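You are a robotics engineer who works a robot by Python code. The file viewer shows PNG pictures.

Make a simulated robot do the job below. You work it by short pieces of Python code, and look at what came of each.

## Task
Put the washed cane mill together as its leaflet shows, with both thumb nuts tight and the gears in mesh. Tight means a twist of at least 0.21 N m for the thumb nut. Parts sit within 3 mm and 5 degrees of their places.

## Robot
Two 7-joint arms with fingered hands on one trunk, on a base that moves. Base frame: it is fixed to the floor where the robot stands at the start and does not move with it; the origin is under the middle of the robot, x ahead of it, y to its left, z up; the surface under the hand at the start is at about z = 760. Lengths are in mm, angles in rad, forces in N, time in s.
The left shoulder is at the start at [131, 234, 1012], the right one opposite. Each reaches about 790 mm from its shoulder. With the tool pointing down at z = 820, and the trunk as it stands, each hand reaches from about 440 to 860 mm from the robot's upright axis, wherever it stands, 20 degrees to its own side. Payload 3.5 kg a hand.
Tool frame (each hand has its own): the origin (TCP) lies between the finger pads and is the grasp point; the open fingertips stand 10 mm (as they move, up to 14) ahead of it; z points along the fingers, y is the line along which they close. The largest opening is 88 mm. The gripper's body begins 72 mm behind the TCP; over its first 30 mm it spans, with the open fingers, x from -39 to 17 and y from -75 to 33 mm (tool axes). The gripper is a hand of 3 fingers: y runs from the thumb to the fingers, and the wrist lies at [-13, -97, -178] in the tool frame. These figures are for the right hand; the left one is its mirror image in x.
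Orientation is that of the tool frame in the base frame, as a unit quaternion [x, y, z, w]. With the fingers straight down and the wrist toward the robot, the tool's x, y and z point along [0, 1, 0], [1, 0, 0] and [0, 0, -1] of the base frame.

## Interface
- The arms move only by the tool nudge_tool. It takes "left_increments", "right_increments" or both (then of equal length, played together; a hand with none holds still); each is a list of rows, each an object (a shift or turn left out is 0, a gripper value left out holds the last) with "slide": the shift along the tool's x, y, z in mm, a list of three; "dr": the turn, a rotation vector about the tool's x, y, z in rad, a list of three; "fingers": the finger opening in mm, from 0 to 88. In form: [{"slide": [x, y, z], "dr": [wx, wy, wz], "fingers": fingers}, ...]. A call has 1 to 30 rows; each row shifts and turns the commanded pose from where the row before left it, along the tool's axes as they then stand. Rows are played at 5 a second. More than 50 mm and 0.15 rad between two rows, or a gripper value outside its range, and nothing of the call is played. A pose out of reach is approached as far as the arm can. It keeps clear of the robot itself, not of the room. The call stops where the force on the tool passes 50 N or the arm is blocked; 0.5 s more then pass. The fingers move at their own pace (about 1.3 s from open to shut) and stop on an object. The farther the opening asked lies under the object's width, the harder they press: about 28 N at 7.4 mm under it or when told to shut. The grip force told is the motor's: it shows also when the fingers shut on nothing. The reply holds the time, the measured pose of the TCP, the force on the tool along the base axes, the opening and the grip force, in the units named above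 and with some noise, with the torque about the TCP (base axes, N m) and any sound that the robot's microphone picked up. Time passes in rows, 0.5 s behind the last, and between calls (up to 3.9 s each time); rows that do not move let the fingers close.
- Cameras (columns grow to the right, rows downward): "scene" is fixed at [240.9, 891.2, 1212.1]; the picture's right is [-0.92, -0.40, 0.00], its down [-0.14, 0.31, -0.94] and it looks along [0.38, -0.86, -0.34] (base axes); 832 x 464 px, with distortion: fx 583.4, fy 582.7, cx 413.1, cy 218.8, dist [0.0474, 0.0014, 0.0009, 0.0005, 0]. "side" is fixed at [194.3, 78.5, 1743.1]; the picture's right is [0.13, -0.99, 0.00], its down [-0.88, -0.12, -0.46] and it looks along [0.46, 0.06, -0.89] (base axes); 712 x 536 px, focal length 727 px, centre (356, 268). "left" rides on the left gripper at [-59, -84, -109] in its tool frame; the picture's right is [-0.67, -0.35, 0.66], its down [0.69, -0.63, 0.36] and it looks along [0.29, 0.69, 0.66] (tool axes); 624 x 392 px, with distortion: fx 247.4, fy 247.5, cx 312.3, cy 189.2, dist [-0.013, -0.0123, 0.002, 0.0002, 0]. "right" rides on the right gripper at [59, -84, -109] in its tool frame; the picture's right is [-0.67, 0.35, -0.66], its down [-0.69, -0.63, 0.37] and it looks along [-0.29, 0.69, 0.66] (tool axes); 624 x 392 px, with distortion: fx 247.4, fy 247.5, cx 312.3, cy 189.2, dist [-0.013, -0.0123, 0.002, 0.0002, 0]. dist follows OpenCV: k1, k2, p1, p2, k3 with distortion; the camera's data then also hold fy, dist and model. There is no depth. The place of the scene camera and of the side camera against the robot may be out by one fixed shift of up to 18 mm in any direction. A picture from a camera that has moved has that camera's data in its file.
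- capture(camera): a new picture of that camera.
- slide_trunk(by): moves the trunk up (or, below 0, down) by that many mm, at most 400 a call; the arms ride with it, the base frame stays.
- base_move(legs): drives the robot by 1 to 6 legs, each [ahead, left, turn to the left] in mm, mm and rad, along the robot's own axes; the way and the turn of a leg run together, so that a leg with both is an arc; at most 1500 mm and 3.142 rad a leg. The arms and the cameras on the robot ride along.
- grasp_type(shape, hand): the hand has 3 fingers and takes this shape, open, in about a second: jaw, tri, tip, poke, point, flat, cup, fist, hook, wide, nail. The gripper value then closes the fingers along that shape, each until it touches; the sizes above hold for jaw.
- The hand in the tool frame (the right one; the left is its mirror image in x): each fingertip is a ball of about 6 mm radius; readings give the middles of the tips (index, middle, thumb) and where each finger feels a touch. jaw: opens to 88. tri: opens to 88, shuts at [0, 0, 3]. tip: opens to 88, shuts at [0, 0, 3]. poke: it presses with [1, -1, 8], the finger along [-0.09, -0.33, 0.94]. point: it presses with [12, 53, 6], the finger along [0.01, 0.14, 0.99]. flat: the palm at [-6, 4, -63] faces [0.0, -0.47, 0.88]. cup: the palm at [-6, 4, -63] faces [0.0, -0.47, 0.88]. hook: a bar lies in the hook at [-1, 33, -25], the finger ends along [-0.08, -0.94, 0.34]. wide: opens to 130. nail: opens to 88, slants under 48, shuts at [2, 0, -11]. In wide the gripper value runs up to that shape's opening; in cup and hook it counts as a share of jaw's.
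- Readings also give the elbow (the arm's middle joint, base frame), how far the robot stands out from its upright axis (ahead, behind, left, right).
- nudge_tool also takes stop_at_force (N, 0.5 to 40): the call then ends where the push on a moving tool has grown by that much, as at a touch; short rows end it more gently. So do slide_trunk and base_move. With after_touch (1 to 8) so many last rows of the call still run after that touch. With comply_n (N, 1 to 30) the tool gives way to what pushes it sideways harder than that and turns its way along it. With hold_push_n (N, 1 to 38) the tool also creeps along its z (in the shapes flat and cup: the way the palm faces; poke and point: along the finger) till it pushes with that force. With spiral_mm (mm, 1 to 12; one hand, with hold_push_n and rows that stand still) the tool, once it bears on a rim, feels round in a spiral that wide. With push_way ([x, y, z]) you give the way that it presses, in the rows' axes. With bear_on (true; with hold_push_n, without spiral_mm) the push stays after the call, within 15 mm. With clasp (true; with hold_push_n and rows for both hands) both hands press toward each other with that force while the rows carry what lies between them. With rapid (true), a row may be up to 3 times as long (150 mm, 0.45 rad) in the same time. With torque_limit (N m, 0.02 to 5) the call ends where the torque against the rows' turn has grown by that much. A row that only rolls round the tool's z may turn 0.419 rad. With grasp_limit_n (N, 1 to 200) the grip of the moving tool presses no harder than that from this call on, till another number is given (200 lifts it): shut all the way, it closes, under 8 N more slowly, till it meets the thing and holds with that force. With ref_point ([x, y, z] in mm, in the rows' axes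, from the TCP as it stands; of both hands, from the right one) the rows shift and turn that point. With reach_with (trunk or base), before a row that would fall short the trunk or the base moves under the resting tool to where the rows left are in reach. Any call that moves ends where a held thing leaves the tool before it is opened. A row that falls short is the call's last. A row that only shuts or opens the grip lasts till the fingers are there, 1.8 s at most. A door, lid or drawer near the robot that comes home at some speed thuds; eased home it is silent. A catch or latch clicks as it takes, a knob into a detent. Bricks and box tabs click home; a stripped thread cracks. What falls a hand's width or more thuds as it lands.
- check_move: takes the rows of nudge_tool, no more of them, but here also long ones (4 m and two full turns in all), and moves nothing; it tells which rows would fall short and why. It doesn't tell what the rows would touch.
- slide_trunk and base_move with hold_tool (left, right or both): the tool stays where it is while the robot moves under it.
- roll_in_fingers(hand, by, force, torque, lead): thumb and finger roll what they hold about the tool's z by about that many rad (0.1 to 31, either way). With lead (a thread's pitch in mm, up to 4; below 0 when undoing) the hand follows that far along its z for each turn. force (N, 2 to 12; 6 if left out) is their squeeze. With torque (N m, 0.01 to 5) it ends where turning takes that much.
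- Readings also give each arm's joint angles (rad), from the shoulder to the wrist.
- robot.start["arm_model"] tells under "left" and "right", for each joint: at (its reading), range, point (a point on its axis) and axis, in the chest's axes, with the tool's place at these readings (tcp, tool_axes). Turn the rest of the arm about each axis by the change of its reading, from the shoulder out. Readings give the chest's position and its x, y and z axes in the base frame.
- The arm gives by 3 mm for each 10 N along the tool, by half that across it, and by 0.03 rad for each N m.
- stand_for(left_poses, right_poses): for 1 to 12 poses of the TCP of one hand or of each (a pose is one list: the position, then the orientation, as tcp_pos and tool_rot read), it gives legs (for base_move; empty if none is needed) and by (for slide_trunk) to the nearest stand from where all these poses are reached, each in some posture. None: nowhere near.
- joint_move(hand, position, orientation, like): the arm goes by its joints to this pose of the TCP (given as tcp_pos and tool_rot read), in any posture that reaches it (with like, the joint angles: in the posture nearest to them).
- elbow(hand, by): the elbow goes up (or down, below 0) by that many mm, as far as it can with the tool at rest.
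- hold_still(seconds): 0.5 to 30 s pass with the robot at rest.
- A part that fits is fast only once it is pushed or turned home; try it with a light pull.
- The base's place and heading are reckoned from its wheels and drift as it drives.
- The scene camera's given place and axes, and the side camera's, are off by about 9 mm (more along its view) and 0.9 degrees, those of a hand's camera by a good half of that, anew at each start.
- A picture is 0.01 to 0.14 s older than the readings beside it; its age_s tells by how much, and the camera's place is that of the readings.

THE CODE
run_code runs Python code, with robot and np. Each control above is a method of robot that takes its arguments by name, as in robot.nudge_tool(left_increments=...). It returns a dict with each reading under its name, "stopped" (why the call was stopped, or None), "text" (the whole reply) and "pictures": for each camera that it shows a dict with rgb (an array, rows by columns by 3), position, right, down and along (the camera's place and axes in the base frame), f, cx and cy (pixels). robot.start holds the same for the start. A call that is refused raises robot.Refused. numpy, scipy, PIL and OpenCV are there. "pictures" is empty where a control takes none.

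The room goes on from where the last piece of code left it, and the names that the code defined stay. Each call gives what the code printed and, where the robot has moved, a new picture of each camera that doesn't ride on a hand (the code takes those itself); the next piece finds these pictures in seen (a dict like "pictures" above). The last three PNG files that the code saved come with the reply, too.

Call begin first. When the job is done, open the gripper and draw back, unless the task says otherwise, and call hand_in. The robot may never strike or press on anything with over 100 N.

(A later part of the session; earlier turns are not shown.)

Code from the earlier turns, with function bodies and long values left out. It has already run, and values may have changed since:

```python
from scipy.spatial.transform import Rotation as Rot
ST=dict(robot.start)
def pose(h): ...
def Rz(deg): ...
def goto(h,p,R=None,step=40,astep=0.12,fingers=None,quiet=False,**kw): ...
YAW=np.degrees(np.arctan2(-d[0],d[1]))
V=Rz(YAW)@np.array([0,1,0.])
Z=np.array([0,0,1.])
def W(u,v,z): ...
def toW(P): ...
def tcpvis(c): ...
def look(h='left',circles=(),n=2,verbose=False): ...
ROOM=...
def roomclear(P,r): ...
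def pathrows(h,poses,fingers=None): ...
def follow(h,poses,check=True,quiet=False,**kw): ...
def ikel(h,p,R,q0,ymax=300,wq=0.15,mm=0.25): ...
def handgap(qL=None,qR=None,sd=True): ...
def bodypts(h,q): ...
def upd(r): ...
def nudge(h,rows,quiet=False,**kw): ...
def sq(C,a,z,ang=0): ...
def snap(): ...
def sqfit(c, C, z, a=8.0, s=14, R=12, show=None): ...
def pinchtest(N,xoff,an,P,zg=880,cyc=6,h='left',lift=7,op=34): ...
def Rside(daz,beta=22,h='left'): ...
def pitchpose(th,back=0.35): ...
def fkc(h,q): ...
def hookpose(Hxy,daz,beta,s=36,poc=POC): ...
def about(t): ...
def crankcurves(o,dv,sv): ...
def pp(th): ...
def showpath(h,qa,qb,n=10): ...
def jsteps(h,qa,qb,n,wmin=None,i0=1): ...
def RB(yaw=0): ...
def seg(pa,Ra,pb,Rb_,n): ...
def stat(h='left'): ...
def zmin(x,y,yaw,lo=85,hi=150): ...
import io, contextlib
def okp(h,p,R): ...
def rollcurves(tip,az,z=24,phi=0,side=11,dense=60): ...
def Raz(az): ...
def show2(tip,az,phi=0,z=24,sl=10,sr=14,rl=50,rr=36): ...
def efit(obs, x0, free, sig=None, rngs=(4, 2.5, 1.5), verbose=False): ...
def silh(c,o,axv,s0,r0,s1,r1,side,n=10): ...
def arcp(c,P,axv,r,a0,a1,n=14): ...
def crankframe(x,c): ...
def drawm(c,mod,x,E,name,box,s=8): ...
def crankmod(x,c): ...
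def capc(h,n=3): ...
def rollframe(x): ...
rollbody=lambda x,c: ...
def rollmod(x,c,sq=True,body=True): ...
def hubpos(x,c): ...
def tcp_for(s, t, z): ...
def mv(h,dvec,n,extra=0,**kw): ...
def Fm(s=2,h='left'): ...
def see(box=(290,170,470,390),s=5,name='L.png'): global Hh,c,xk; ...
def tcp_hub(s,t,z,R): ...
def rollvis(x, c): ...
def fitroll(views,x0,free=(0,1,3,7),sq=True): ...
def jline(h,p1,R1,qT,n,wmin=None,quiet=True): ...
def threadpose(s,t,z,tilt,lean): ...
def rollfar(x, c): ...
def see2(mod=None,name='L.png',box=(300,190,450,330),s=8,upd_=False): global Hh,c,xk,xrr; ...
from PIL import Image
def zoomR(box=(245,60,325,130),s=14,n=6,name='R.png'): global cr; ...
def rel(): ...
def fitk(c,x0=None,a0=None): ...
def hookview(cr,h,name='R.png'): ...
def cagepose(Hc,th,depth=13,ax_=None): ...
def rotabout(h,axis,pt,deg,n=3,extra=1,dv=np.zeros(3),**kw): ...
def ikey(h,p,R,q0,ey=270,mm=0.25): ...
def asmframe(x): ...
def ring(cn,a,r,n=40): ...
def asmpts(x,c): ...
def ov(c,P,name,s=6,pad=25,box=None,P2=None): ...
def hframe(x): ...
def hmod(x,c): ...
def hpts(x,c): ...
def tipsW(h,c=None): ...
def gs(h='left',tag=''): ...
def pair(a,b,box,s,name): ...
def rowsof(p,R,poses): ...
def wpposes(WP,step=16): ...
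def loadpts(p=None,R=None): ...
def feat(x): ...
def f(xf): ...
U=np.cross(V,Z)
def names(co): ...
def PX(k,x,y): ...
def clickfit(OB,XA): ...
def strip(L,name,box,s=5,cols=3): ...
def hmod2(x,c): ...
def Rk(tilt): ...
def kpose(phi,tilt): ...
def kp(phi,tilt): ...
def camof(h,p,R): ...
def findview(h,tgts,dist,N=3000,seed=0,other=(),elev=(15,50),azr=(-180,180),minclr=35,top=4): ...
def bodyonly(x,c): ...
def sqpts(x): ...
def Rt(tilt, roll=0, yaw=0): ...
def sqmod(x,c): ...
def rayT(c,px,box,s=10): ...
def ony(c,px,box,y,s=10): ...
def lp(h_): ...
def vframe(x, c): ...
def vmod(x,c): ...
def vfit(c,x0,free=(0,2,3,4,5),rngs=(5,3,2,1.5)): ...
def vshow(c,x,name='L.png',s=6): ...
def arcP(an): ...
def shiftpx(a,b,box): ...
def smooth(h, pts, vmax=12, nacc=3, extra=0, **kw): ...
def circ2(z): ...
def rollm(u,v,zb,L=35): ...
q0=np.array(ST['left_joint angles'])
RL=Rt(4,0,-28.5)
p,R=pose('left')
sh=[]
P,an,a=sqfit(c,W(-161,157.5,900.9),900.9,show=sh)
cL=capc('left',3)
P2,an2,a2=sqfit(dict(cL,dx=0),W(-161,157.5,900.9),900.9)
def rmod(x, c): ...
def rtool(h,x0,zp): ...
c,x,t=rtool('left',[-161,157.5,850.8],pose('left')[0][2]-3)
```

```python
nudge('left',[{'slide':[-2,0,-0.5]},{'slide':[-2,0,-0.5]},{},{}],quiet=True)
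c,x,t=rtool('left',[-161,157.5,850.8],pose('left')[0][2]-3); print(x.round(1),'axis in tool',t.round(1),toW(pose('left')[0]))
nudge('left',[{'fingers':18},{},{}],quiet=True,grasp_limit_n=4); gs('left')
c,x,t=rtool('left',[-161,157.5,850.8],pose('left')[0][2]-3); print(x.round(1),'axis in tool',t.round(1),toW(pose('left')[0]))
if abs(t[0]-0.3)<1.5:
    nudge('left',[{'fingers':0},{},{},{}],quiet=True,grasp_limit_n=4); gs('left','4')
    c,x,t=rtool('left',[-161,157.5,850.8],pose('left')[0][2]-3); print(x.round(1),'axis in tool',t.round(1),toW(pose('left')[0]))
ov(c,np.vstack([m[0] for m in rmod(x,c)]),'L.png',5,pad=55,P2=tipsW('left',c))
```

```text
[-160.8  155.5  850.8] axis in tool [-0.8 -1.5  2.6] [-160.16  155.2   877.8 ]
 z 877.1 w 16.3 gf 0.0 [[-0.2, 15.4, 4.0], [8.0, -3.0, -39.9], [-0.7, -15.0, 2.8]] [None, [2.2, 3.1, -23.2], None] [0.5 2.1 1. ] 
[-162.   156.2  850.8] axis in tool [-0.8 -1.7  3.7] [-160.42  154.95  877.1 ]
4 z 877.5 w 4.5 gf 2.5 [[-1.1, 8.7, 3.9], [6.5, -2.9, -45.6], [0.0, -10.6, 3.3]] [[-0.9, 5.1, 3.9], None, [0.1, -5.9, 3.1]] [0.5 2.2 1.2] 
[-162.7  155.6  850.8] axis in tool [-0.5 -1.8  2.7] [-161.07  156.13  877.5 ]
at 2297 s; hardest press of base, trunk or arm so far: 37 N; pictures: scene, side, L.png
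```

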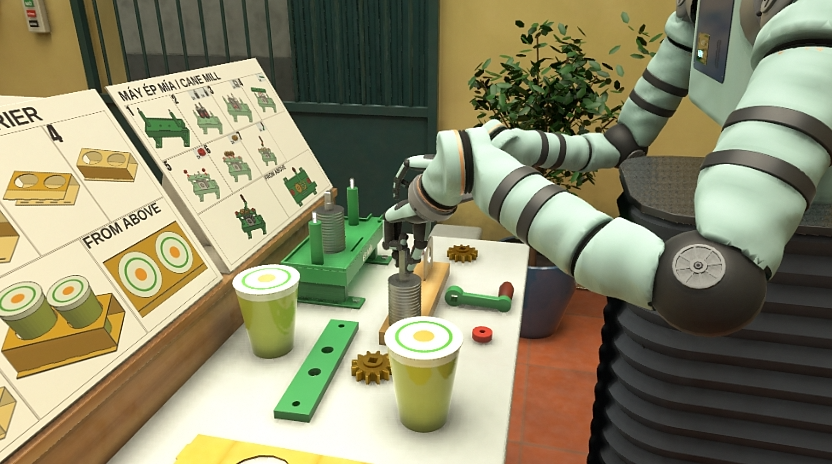

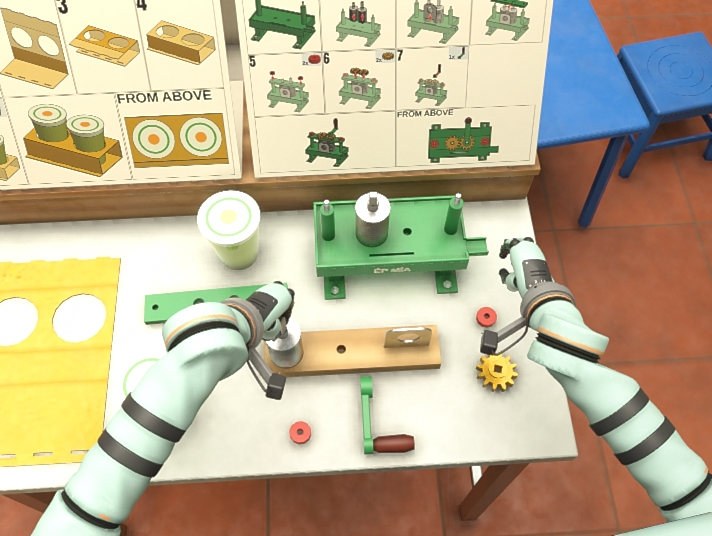

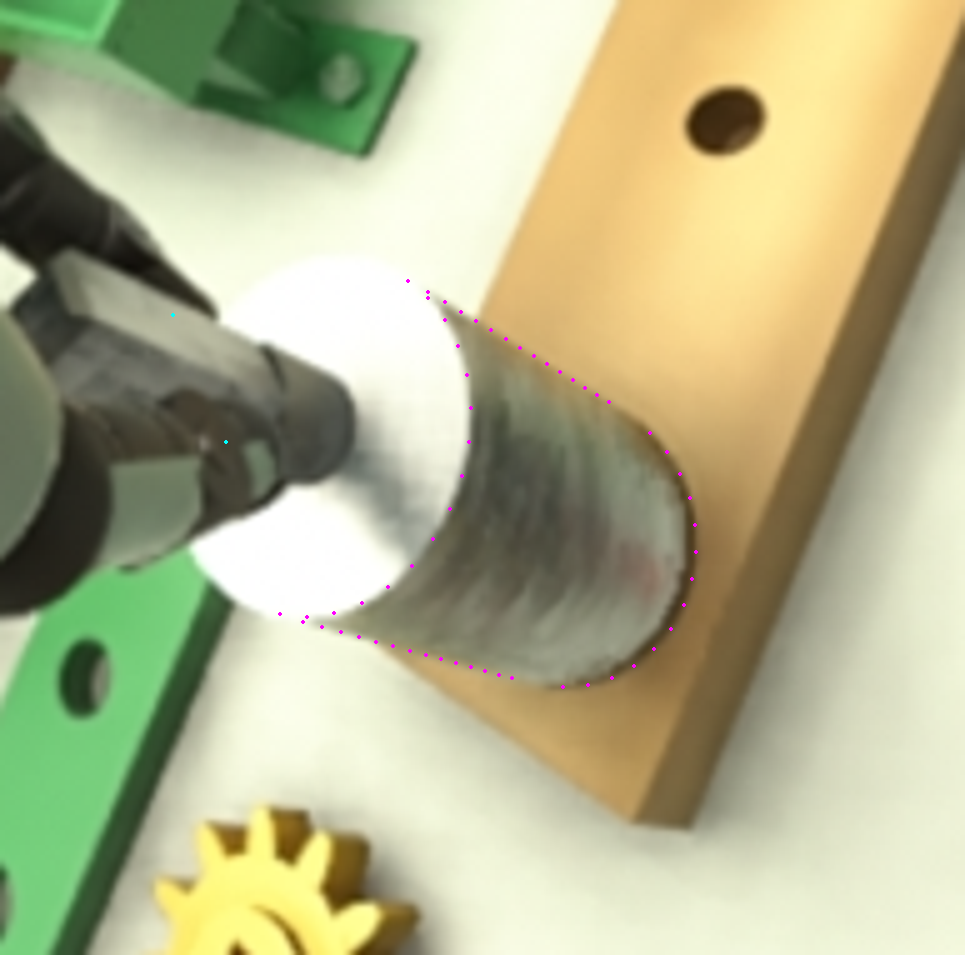

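```python
nudge('left',[{'fingers':18},{},{}],quiet=True); gs('left')
mv('left',6*Z,2,extra=2); gs('left')
c,x,t=rtool('left',[-161,157.5,850.8],pose('left')[0][2]-3); print(x.round(1),'axis in tool',t.round(1),toW(pose('left')[0]))
nudge('left',[{'slide':[float(t[0]-0.3),float(t[1]+1.5),0]},{},{}],quiet=True)
c,x,t=rtool('left',[-161,157.5,850.8],pose('left')[0][2]-3); print(x.round(1),'axis in tool',t.round(1),toW(pose('left')[0]))
if abs(t[0]-0.3)<1.5:
    nudge('left',[{'fingers':0},{},{},{}],quiet=True,grasp_limit_n=4); gs('left','4')
    nudge('left',[{'fingers':0},{},{},{}],quiet=True,grasp_limit_n=12); gs('left','12')
    nudge('left',[{'fingers':0},{},{},{}],quiet=True,grasp_limit_n=21); gs('left','21')
    c,x,t=rtool('left',[-161,157.5,850.8],pose('left')[0][2]-3); print(x.round(1),'axis in tool',t.round(1),toW(pose('left')[0]))
ov(c,np.vstack([m[0] for m in rmod(x,c)]),'L.png',5,pad=55,P2=tipsW('left',c))
```

```text
z 878.1 w 15.7 gf 0.1 [[-0.4, 16.7, 4.1], [6.6, -3.8, -39.1], [0.3, -16.0, 3.3]] [None, [3.1, 2.6, -21.4], None] [0.3 1.3 1.4] 
 z 883.6 w 15.8 gf 0.0 [[1.0, 14.1, 4.0], [8.4, -2.5, -37.9], [0.3, -16.0, 3.3]] None [ 0.  -0.3  0.2] 
[-162.3  155.3  850.8] axis in tool [-0.2 -2.7  1.7] [-160.41  154.13  883.6 ]
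[-162.4  155.7  850.8] axis in tool [ 0.5 -1.2  3.6] [-161.28  153.92  883.9 ]
4 z 883.5 w 4.3 gf 4.0 [[-1.5, 8.1, 3.9], [7.2, -3.2, -44.3], [0.6, -10.6, 2.6]] [[-1.1, 4.9, 3.5], None, [-1.1, -5.7, 2.8]] [ 0.7 -0.2 -0.1] 
12 z 883.5 w 4.6 gf 11.3 [[-7.8, 5.4, 3.0], [6.7, -2.5, -48.9], [-1.8, -9.1, 2.1]] [None, None, [-0.7, -5.3, 2.6]] [1.6 0.2 0. ] 
21 z 883.4 w 0.0 gf 13.9 [[-3.8, -4.2, -0.4], [6.7, -2.5, -48.9], [4.0, 1.2, -0.4]] [[-0.4, 6.7, -15.1], None, [0.9, 0.9, -1.1]] [-1.6 -0.3  0. ] 
[-158.6  154.3  850.8] axis in tool [1.6 2.5 4.3] [-161.69  154.33  883.4 ]
at 2304 s; hardest press of base, trunk or arm so far: 37 N; pictures: scene, side, L.png
```

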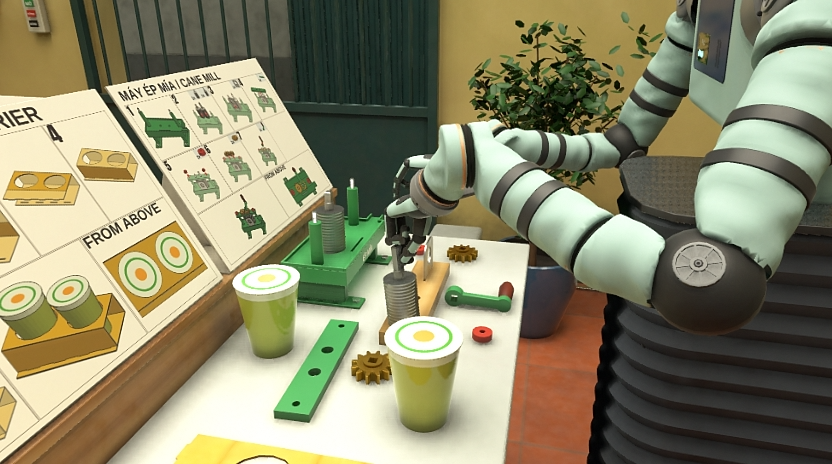

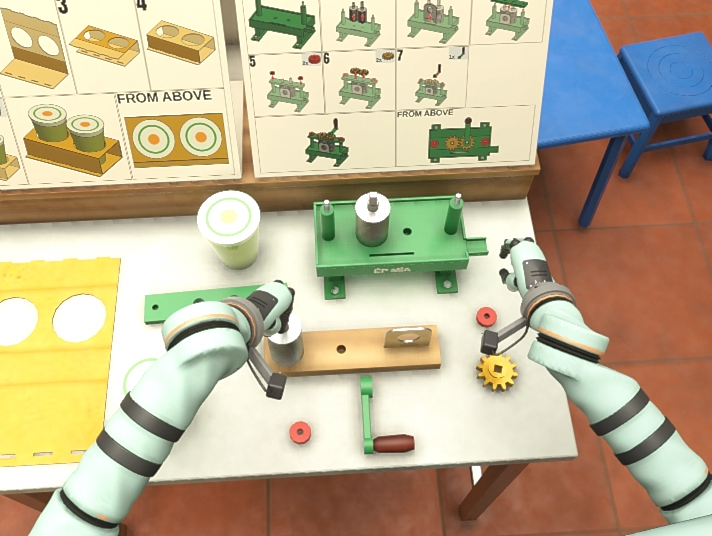

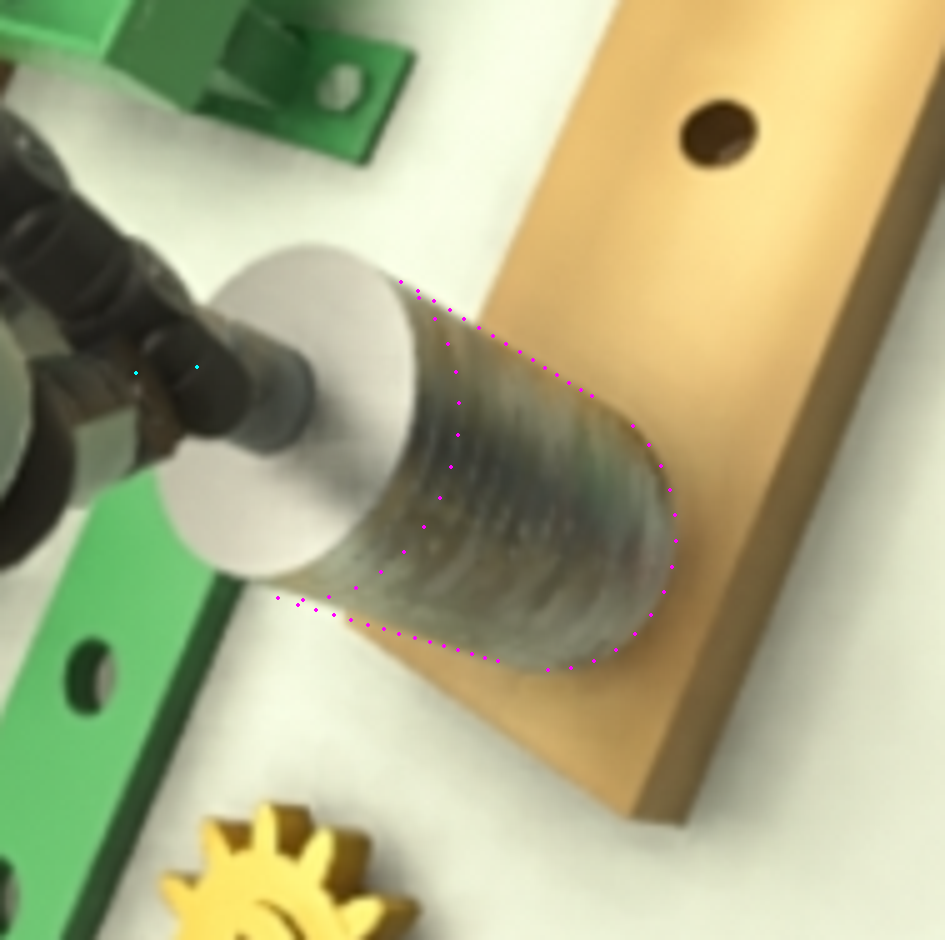

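```python
for w in (4,9,14,20,30):
    nudge('left',[{'fingers':w},{},{}],quiet=True,grasp_limit_n=4); gs('left',str(w))
c,x,t=rtool('left',[-161,157.5,850.8],pose('left')[0][2]-3); print(x.round(1),'axis in tool',t.round(1),toW(pose('left')[0]))
ov(c,np.vstack([m[0] for m in rmod(x,c)]),'L.png',6,pad=65,P2=tipsW('left',c))
```

```text
4 z 883.3 w 5.3 gf 0.0 [[-0.2, 12.4, 4.0], [7.7, -3.0, -39.5], [-0.3, -10.6, 2.7]] [None, None, [-0.9, -4.6, 2.9]] [-1.5 -0.6  0.1] 
9 z 884.5 w 13.2 gf 0.0 [[-1.1, 11.5, 2.5], [7.7, -3.0, -39.5], [-0.2, -12.2, 1.8]] [[0.1, 7.5, 2.6], None, None] [ 1.2 -0.3 -0.2] 
14 z 884.9 w 15.2 gf 0.1 [[-0.6, 11.4, 2.7], [7.7, -3.0, -39.5], [0.5, -12.0, 2.3]] [[0.6, 7.0, 3.4], None, None] [ 1.4 -0.8 -0.1] 
20 z 884.2 w 21.9 gf 0.1 [[-0.1, 16.7, 2.6], [7.7, -3.0, -39.5], [0.1, -17.3, 2.3]] None [ 0.2 -0.2  0.1] 
30 z 884.2 w 31.5 gf 0.0 [[0.4, 21.1, 2.6], [7.7, -3.0, -39.5], [-0.3, -20.9, 1.9]] None [-0.2 -0.  -0.1] 
[-160.2  154.8  850.8] axis in tool [1.2 0.6 3.2] [-162.11  154.33  884.2 ]
at 2309 s; hardest press of base, trunk or arm so far: 37 N; pictures: scene, side, L.png
```

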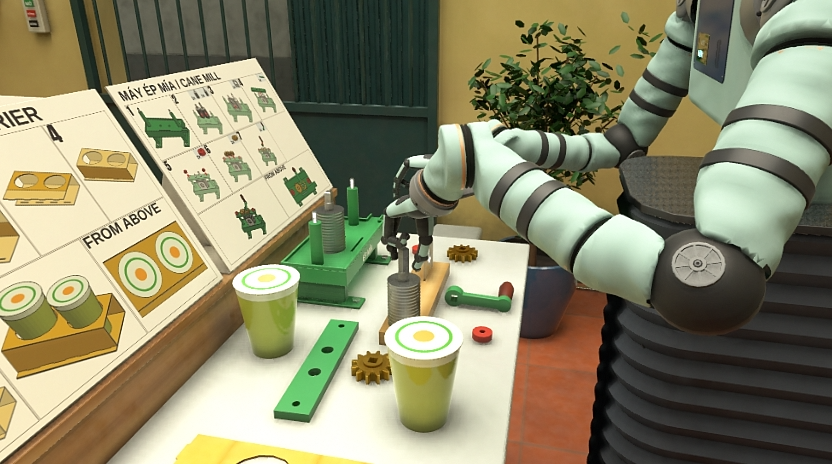

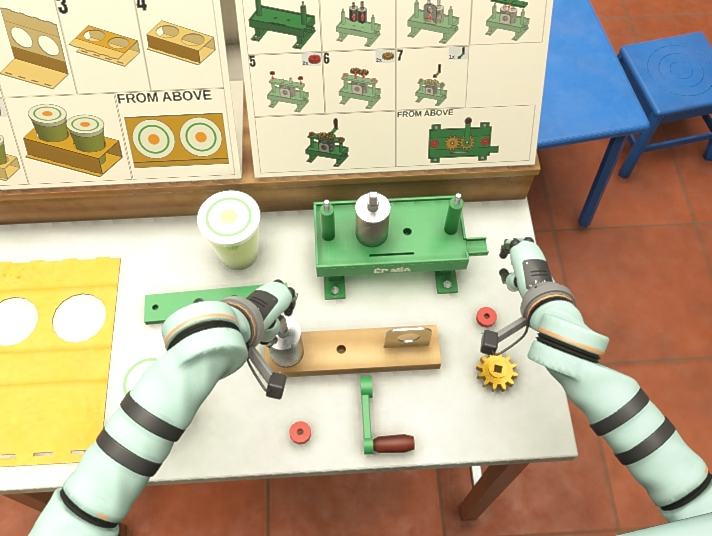

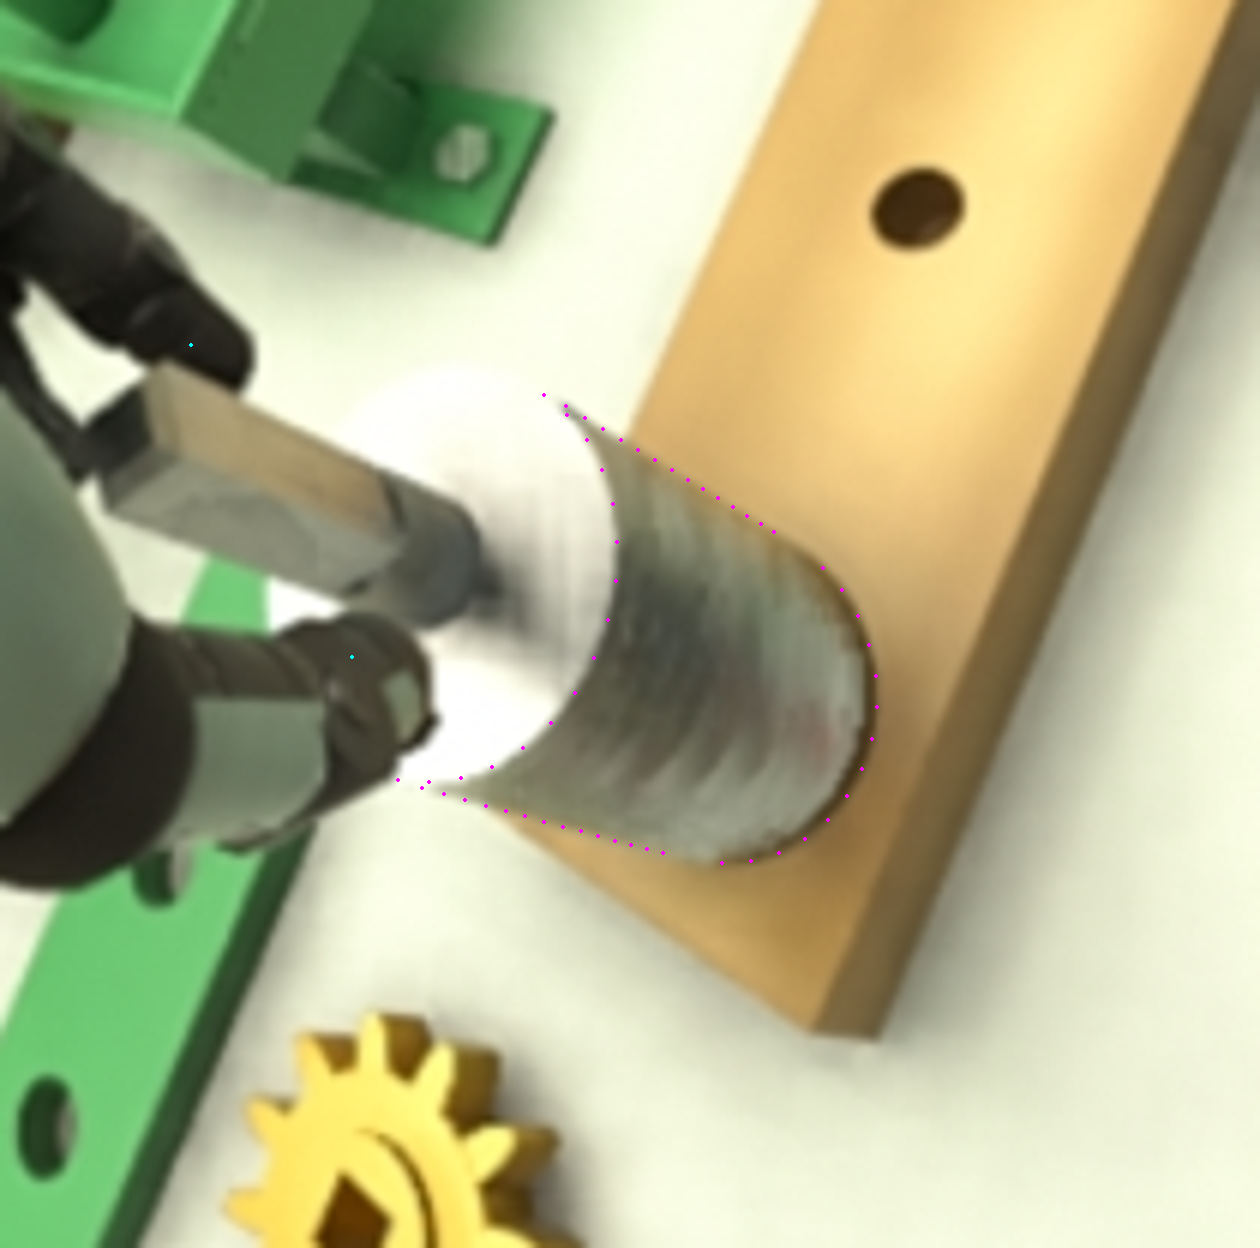

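```python
def sqedges(x,c,z0,z1,n=10):
    # x: u,v,angle(deg),side
    cs=[W(x[0],x[1],0)+Rz(YAW+x[2])@np.array([a*x[3]/2,b*x[3]/2,0]) for a,b in((1,1),(1,-1),(-1,-1),(-1,1))]
    d=[np.linalg.norm((P-c['position'])[:2]) for P in cs]; far=int(np.argmax(d)); im=c['rgb'].astype(float)
    return [(np.array([P+Z*z for z in np.linspace(z0,z1,n)]),im,8) for i,P in enumerate(cs) if i!=far]
def sqe(c,x0,z0,z1,name='L.png'):
    best=[]
    mod=lambda x,c: sqedges(x,c,z0,z1)
    x,E=efit([(c,mod)],x0,[0,1,2],sig=[1.0,1.0,30,1],rngs=(3,2,1.5,1.2),verbose=True)
    ov(c,np.vstack([m[0] for m in mod(x,c)]),name,14,pad=16); return x
c=capc('left',4); x,E=efit([(c,rmod)],[-161,155,850.8],[0,1],sig=[3,3,1],rngs=(4,2.5,1.5)); print(x.round(1))
xs=sqe(c,[x[0],x[1],-24,11],866,895); print(xs.round(1)); p,R=tcpvis(c); print('in tool',(R.T@(W(xs[0],xs[1],p[2]-3)-p)).round(1),'hand yaw',np.degrees(np.arctan2(R[:,1]@V,R[:,1]@U)).round(1))
```

```text
[-160.2  154.8  850.8]
n 27 med 0.13
[-160.2  154.8  -30.    11. ]
in tool [1.2 0.6 3.1] hand yaw -28.6
at 2309 s; hardest press of base, trunk or arm so far: 37 N; pictures: L.png
```

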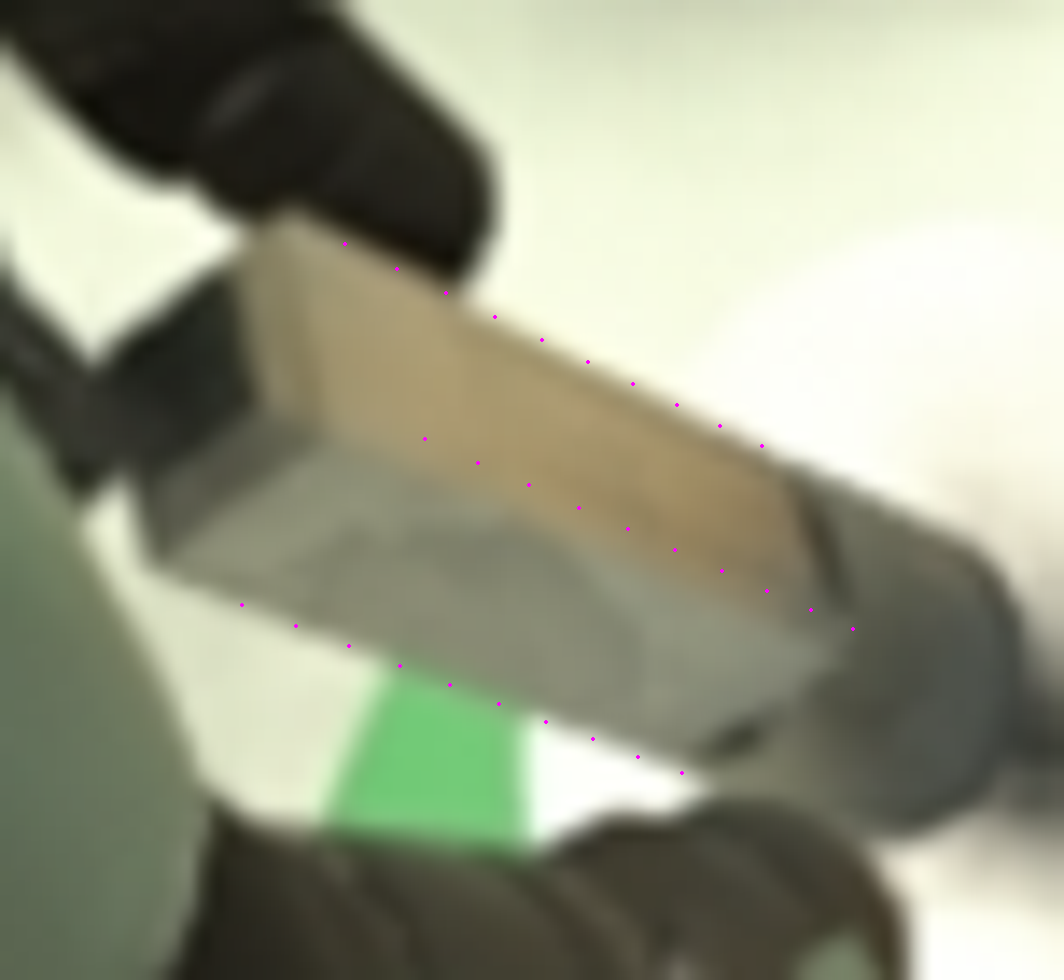

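```python
def sqe(c,x0,z0,z1,name='L.png',rngs=(2,1.5,1.2)):
    mod=lambda x,c: [(a,b,3) for a,b,_ in sqedges(x,c,z0,z1,14)]
    x,E=efit([(c,mod)],x0,[0,1,2],sig=[1.0,1.0,30,1],rngs=rngs,verbose=True)
    ov(c,np.vstack([m[0] for m in mod(x,c)]),name,14,pad=16); return x
xs=sqe(c,[x[0],x[1],-39,11],866,895); print(xs.round(1)); p,R=tcpvis(c); print('in tool',(R.T@(W(xs[0],xs[1],p[2]-3)-p)).round(1))
xs0=sqe(cL,[-161,157.5,-30,11],866,895,'S.png'); print('before',xs0.round(1))
```

```text
n 43 med 0.11
[-158.7  155.   -38.2   11. ]
in tool [2.  1.8 3.1]
n 41 med 0.09
before [-159.4  157.4  -26.7   11. ]
at 2309 s; hardest press of base, trunk or arm so far: 37 N; pictures: L.png, S.png
```

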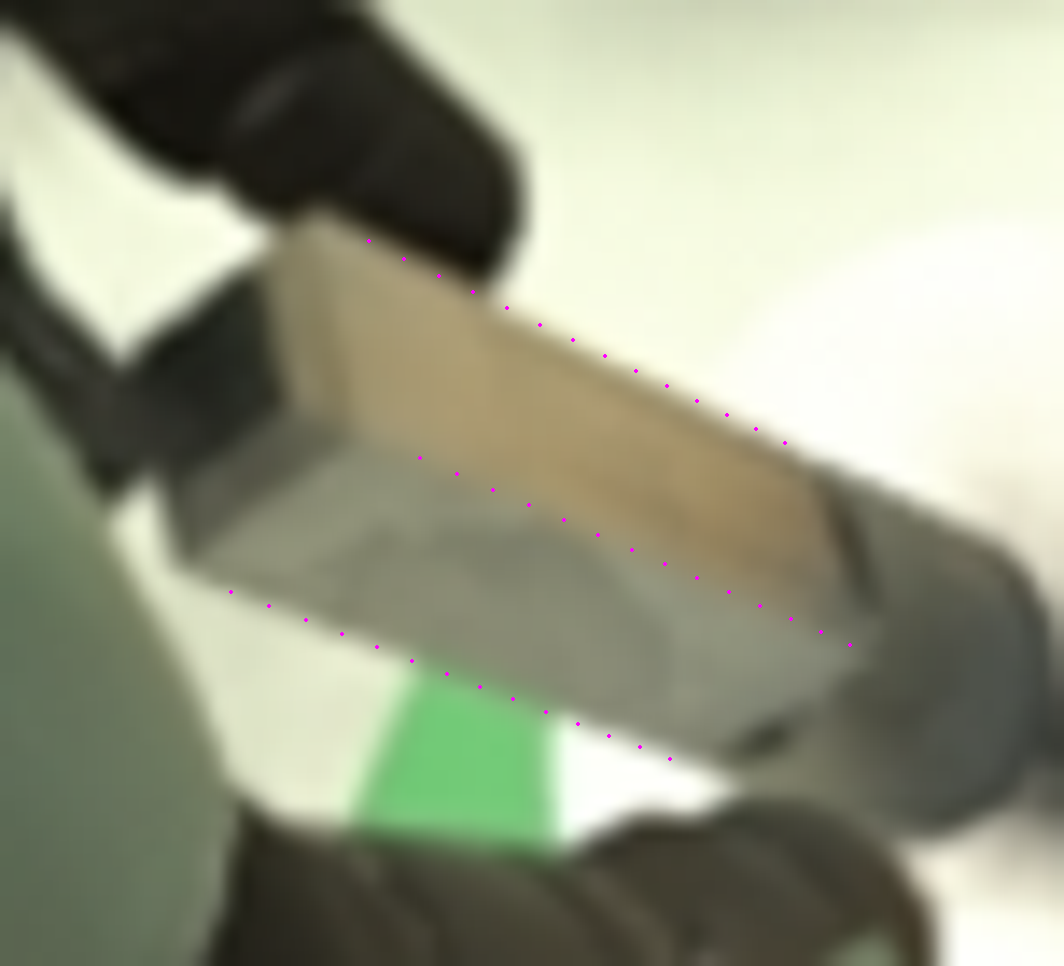

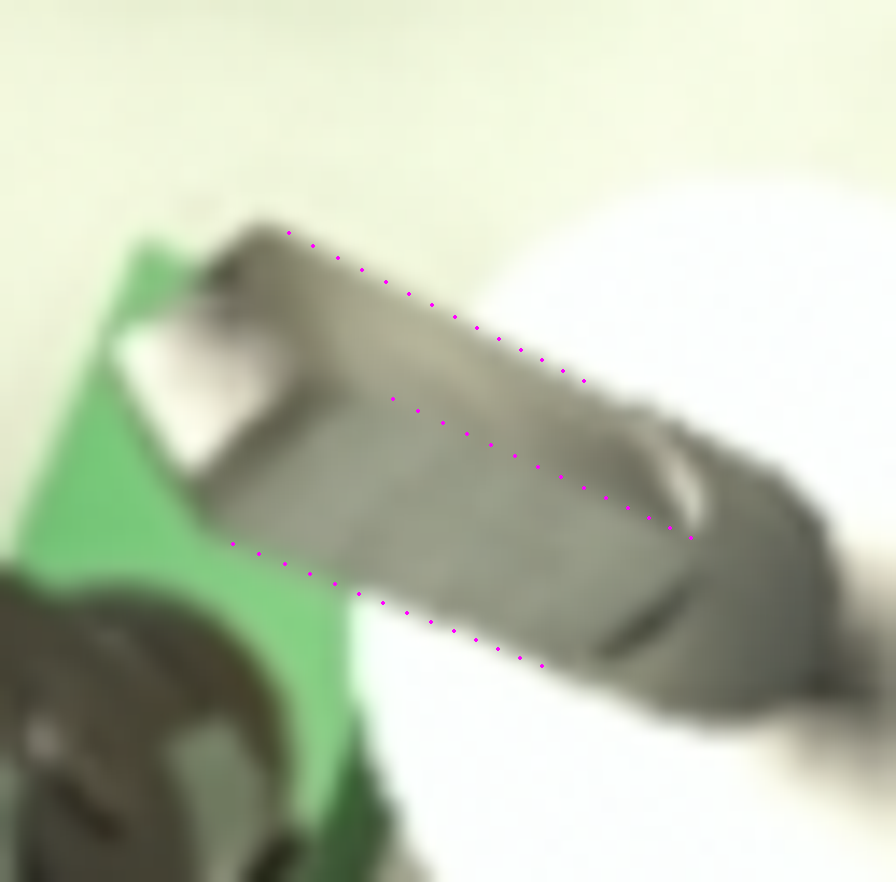

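```python
p,R=pose('left'); rotabout('left',Z,p,-9.5,n=2,extra=2)
def sqtool(h,xs,z0=866,z1=895,name='L.png'):
    c=capc(h,3); xb,E=efit([(c,rmod)],[xs[0],xs[1],850.8],[0,1],sig=[3,3,1],rngs=(4,2.5,1.5))
    with contextlib.redirect_stdout(io.StringIO()): y=sqe(c,[xb[0]+1,xb[1],xs[2],11],z0,z1,name)
    p,R=tcpvis(c); tb=R.T@(W(xb[0],xb[1],p[2]-3)-p); t=R.T@(W(y[0],y[1],p[2]-3)-p)
    print('square',y.round(1),'in tool',t.round(1),'body',tb.round(1),'hand yaw',np.degrees(np.arctan2(R[:,1]@V,R[:,1]@U)).round(1),'z',p[2].round(1)); return y,(t+tb)/2
for k in range(3):
    xs,t=sqtool('left',xs)
    d=np.array([t[0]+0.8,t[1]+0.7,0])
    if np.abs(d).max()<0.7: break
    nudge('left',[{'slide':[float(v) for v in d]},{},{}],quiet=True)
nudge('left',[{'fingers':0},{},{},{}],quiet=True,grasp_limit_n=21); gs('left','21')
nudge('left',[{},{},{},{}],quiet=True); gs('left','21')
xs2,t=sqtool('left',xs)
```

```text
square [-158.9  156.   -38.1   11. ] in tool [2.7 2.6 3.2] body [1.7 1.  3.1] hand yaw -38.1 z 883.8
square [-159.4  154.7  -38.1   11. ] in tool [-0.   0.5  3. ] body [-0.8 -0.7  3. ] hand yaw -37.9 z 884.5
21 z 883.3 w 8.3 gf 21.2 [[-1.6, 9.3, 3.6], [6.8, -3.1, -46.9], [0.4, -8.1, 2.0]] [[-0.9, 6.6, 3.2], None, [0.1, -4.1, 1.3]] [-0.2  0.1  0.1] 
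21 z 883.3 w 8.3 gf 20.4 [[-1.6, 9.3, 3.6], [7.0, -1.8, -48.6], [0.4, -8.1, 2.0]] [[-1.5, 6.9, 2.7], None, [0.3, -4.5, 1.9]] [-0.7  1.  -0.1] 
square [-156.4  155.   -41.    11. ] in tool [0.8 2.9 3.2] body [-1.1 -0.8  3. ] hand yaw -38.0 z 883.1
at 2314 s; hardest press of base, trunk or arm so far: 37 N; pictures: scene, side, L.png
```

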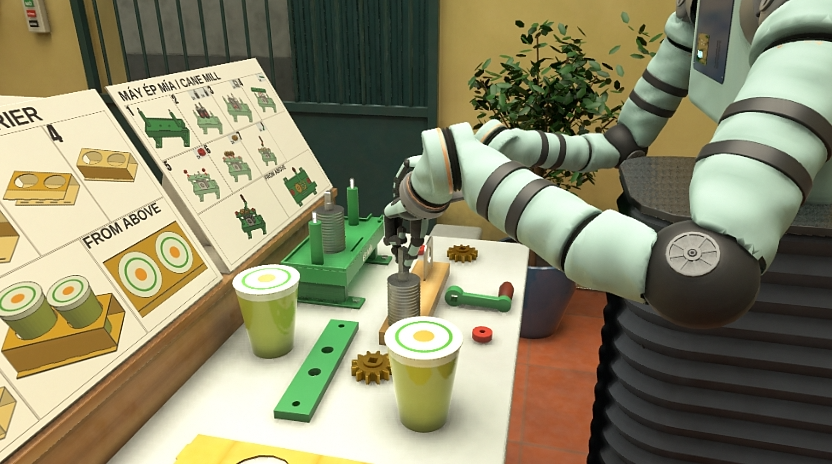

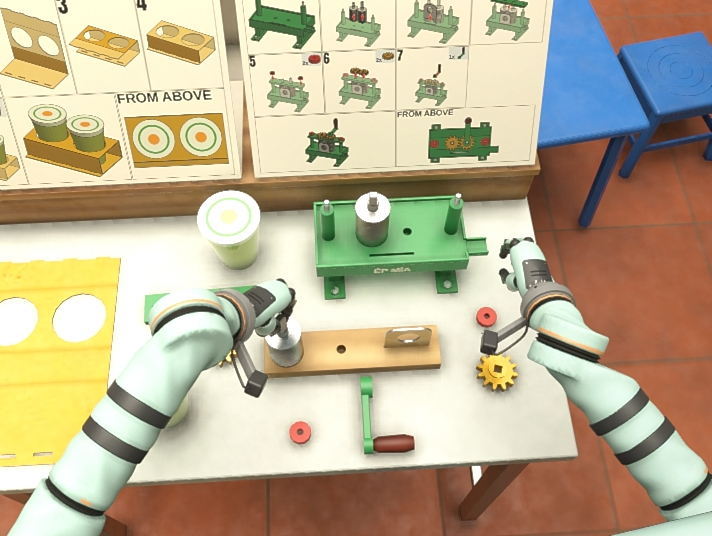

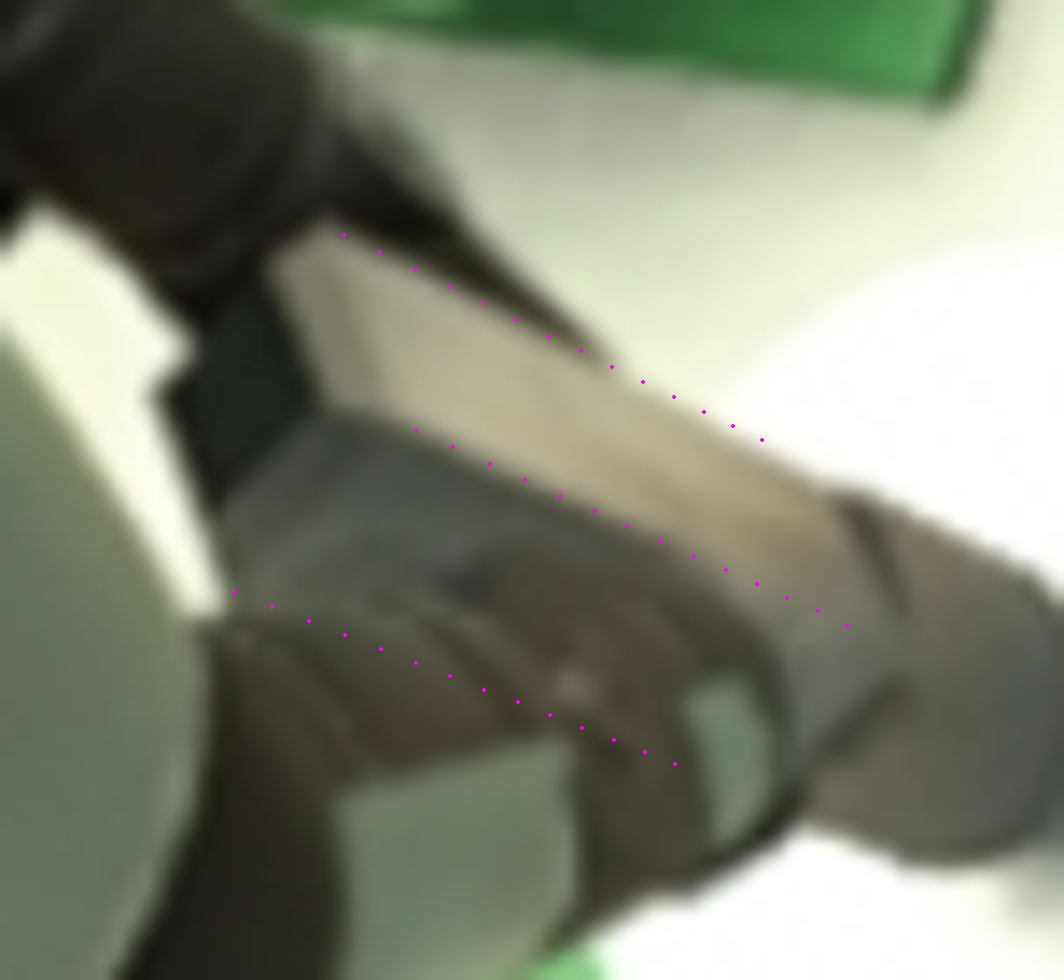

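```python
mv('left',11*Z,5,extra=2); gs('left','lift')
cL=capc('left',2); XL=vfit(cL,[0,-1,3,0,-4,30,69,11.7],free=(0,3,4,5)); print(XL.round(1))
for k in range(2):
    nudge('left',[{'slide':[0,0,-1]},{'slide':[0,0,1]}]*4+[{},{},{}],quiet=True); gs('left',str(k))
    cL=capc('left',2); XL=vfit(cL,XL,free=(0,3,4,5)); print(XL.round(1))
vshow(cL,XL,'L.png',4)
P,a,T=vframe(XL,cL); print('TCP',toW(pose('left')[0]),'pin',toW(T+84*a))
```

```text
lift z 892.0 w 7.9 gf 21.5 [[-1.6, 9.3, 3.6], [7.0, -1.8, -48.6], [0.4, -8.1, 2.0]] [[-1.0, 6.8, 2.5], None, [-0.2, -4.1, 2.0]] [-0.1  0.1 -9.9] 
[-1.3 -1.   3.   0.1 -4.5 29.8 69.  11.7]
0 z 893.7 w 6.9 gf 21.5 [[-1.9, 7.5, 2.2], [7.0, -1.8, -48.6], [0.2, -9.1, 2.1]] [[-1.1, 6.7, 2.0], None, [0.2, -5.1, 3.0]] [ -0.2  -0.  -10.1] 
[-1.  -1.   3.   0.1 -4.  31.9 69.  11.7]
1 z 895.2 w 6.9 gf 21.1 [[-0.7, 9.3, 2.9], [7.0, -1.8, -48.6], [-0.9, -9.1, 2.0]] [[-1.4, 5.8, 3.2], None, [0.0, -5.0, 1.8]] [-0.   0.  -9.8] 
[-1.3 -1.   3.  -0.4 -4.1 31.8 69.  11.7]
TCP [-158.95  154.2   895.2 ] pin [-160.34  157.07  776.15]
at 2321 s; hardest press of base, trunk or arm so far: 37 N; pictures: scene, side, L.png
```

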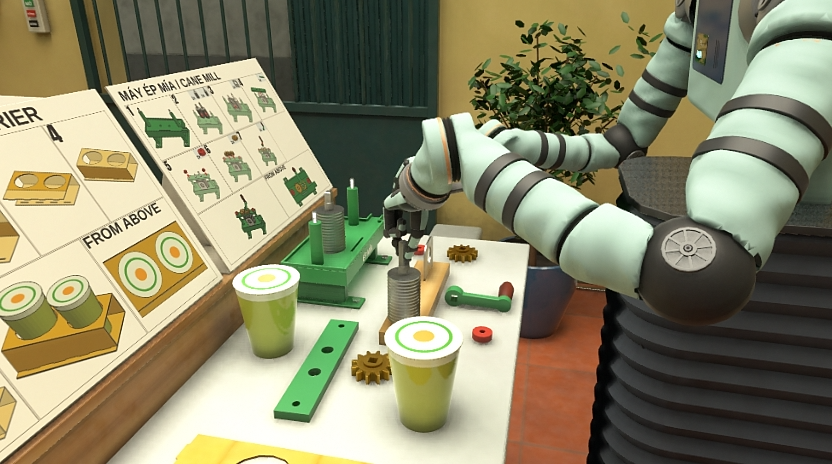

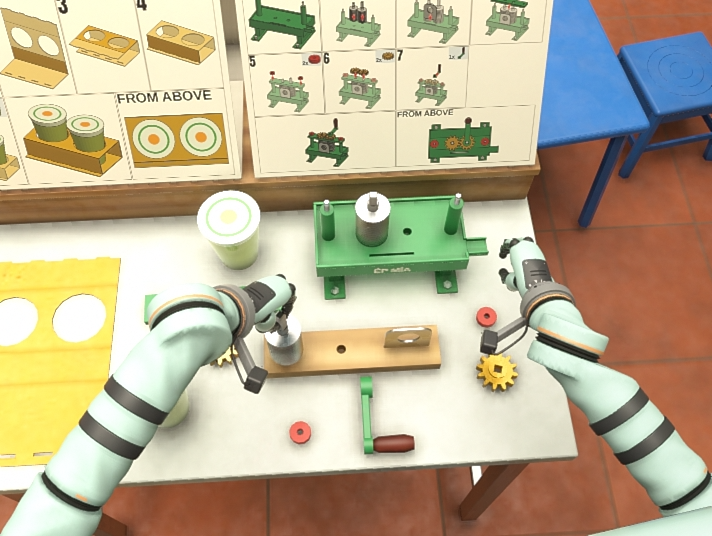

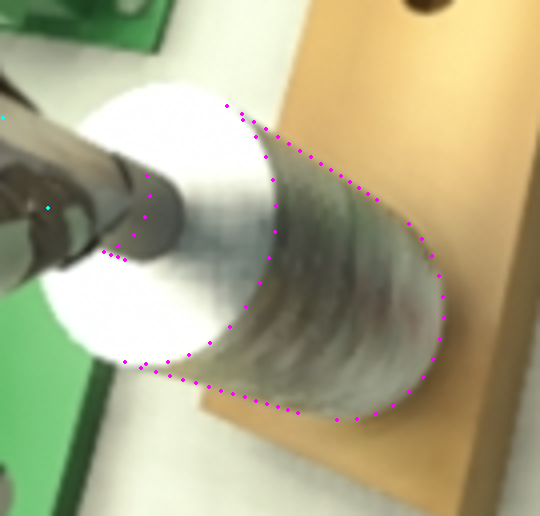

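```python
def glide(h,way,vmax=10,nacc=4,extra=2,**kw):
    # way: list of (position, R) absolute; eased; split in calls of 30 rows
    p0,R0=pose(h); P=[p0]+[np.array(w[0],float) for w in way]; Rs=[R0]+[w[1] for w in way]
    dl=[max(np.linalg.norm(P[i+1]-P[i]),Rot.from_matrix(Rs[i].T@Rs[i+1]).magnitude()*vmax/0.07,1e-6) for i in range(len(way))]; L=np.r_[0,np.cumsum(dl)]
    n=max(2,int(np.ceil(L[-1]/vmax))+nacc); w=np.minimum(1,np.minimum(np.arange(1,n+1),np.arange(n,0,-1))/(nacc+1)); s=np.r_[0,np.cumsum(w)]/w.sum()*L[-1]
    rows=[]; pa,Ra=p0,R0
    for si in s[1:]:
        i=min(np.searchsorted(L,si,side='right')-1,len(way)-1); f=(si-L[i])/dl[i]
        pb=P[i]+f*(P[i+1]-P[i]); Rb=Rs[i]@Rot.from_rotvec(f*Rot.from_matrix(Rs[i].T@Rs[i+1]).as_rotvec()).as_matrix()
        rows.append({'slide':[float(t) for t in Ra.T@(pb-pa)],'dr':[float(t) for t in Rot.from_matrix(Ra.T@Rb).as_rotvec()]}); pa,Ra=pb,Rb
    rows+=[{}]*extra; assert len(rows)<=30,len(rows)
    return nudge(h,rows,quiet=True,**kw)
p,R=pose('left'); R15=Rt(4,0,-15)
way=[(p+64*Z,R),(W(-152,143,968),R),(W(-75,0,969),R15),(W(-55,-28,969),R15),(W(0,-29,969),R15)]
q=np.array(ST['left_joint angles'])
for P_,R_ in way:
    q,e,el=ikel('left',P_,R_,q,ymax=450); print(e,el,round(handgap(q,sd=False)))
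print(robot.check_move(left_increments=pathrows('left',way))['text'][:100])
glide('left',way[:3],vmax=12); gs('left','mid'); cL=capc('left',2); XL=vfit(cL,XL,free=(0,3,4,5)); print(XL.round(1)); P,a,T=vframe(XL,cL); print('TCP',toW(pose('left')[0]),'pin',toW(T+84*a))
```

```text
0.0 [ 184.  435. 1041.] 211
0.0 [ 197.  428. 1044.] 206
0.0 [ 294.  297. 1065.] 111
0.0 [ 309.  271. 1081.] 96
0.0 [ 326.  242. 1110.] 114
every row is in reach
left fingertips at the last pose, as now bent (base frame): [[869.0, 21.0, 967
mid z 971.2 w 6.9 gf 21.5 [[-0.7, 9.3, 2.9], [7.0, -1.8, -48.6], [-0.9, -9.1, 2.0]] [[-1.3, 5.8, 3.6], None, [-0.5, -5.2, 2.3]] [ -0.2   0.1 -10.1] 
[-1.6 -1.   3.  -0.8 -3.6 32.8 69.  11.7]
TCP [-73.91  -0.08 971.2 ] pin [-75.83   0.46 850.23]
at 2327 s; hardest press of base, trunk or arm so far: 37 N; pictures: scene, side
```

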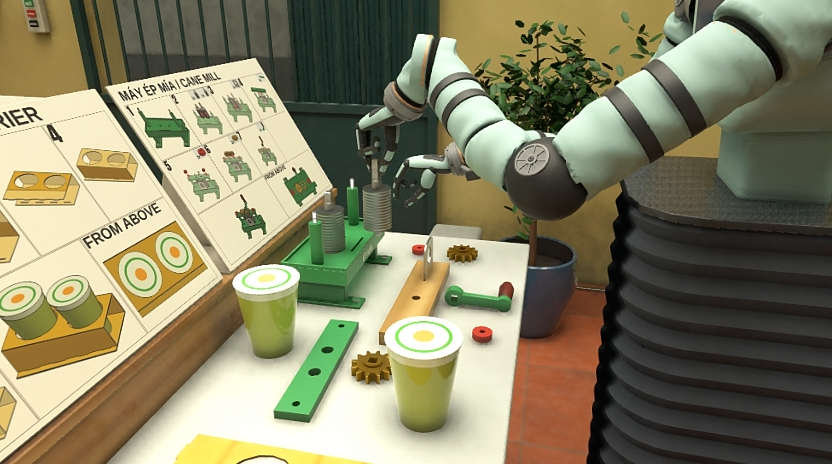

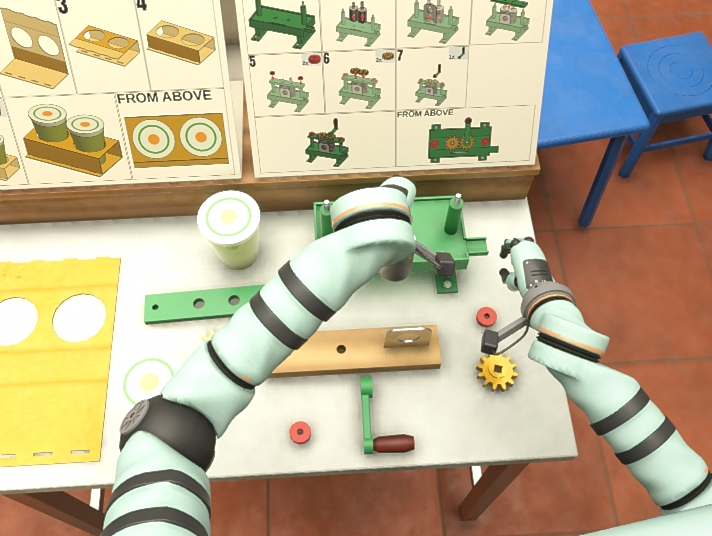

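```python
p,R=pose('left'); off=p-(T+84*a); off[2]=0
glide('left',[(W(-55,-28,970)+off,R),(W(-8,-29,969)+off,R),(W(-1,-28.5,962)+off,R),(W(-1,-27.5,953)+off,R)],vmax=7); gs('left','over')
cL=capc('left',2); cR=capc('right',3); cS=capc('scene',4)
XL=vfit(cL,XL,free=(0,3,4,5)); print(XL.round(1)); P,a,T=vframe(XL,cL); print('TCP',toW(pose('left')[0]),'pin',toW(T+84*a))
ov(cR,np.vstack([ring(W(0,-26,828.7),Z,6.3,20)]),'R.png',14,pad=35,P2=ring(T+81*a,a,6,20))
ov(cL,np.vstack([m[0] for m in vmod(XL,cL)]),'L.png',5,pad=60,P2=np.vstack([ring(W(0,26,898.7),Z,24,40),ring(W(0,-26,828.7),Z,6.3,20)]))
```

```text
over z 950.0 w 6.9 gf 21.2 [[-0.7, 9.3, 2.9], [7.0, -1.8, -48.6], [-0.9, -9.1, 2.0]] [[-1.2, 5.8, 3.3], None, [-1.1, -5.3, 1.3]] [ 0.1 -0.2 -9.6] 
[-1.4 -1.   3.  -2.5 -3.4 33.2 69.  11.7]
TCP [ -1.17 -26.32 950.  ] pin [  0.53 -23.92 831.12]
at 2331 s; hardest press of base, trunk or arm so far: 37 N; pictures: scene, side, R.png, L.png
```

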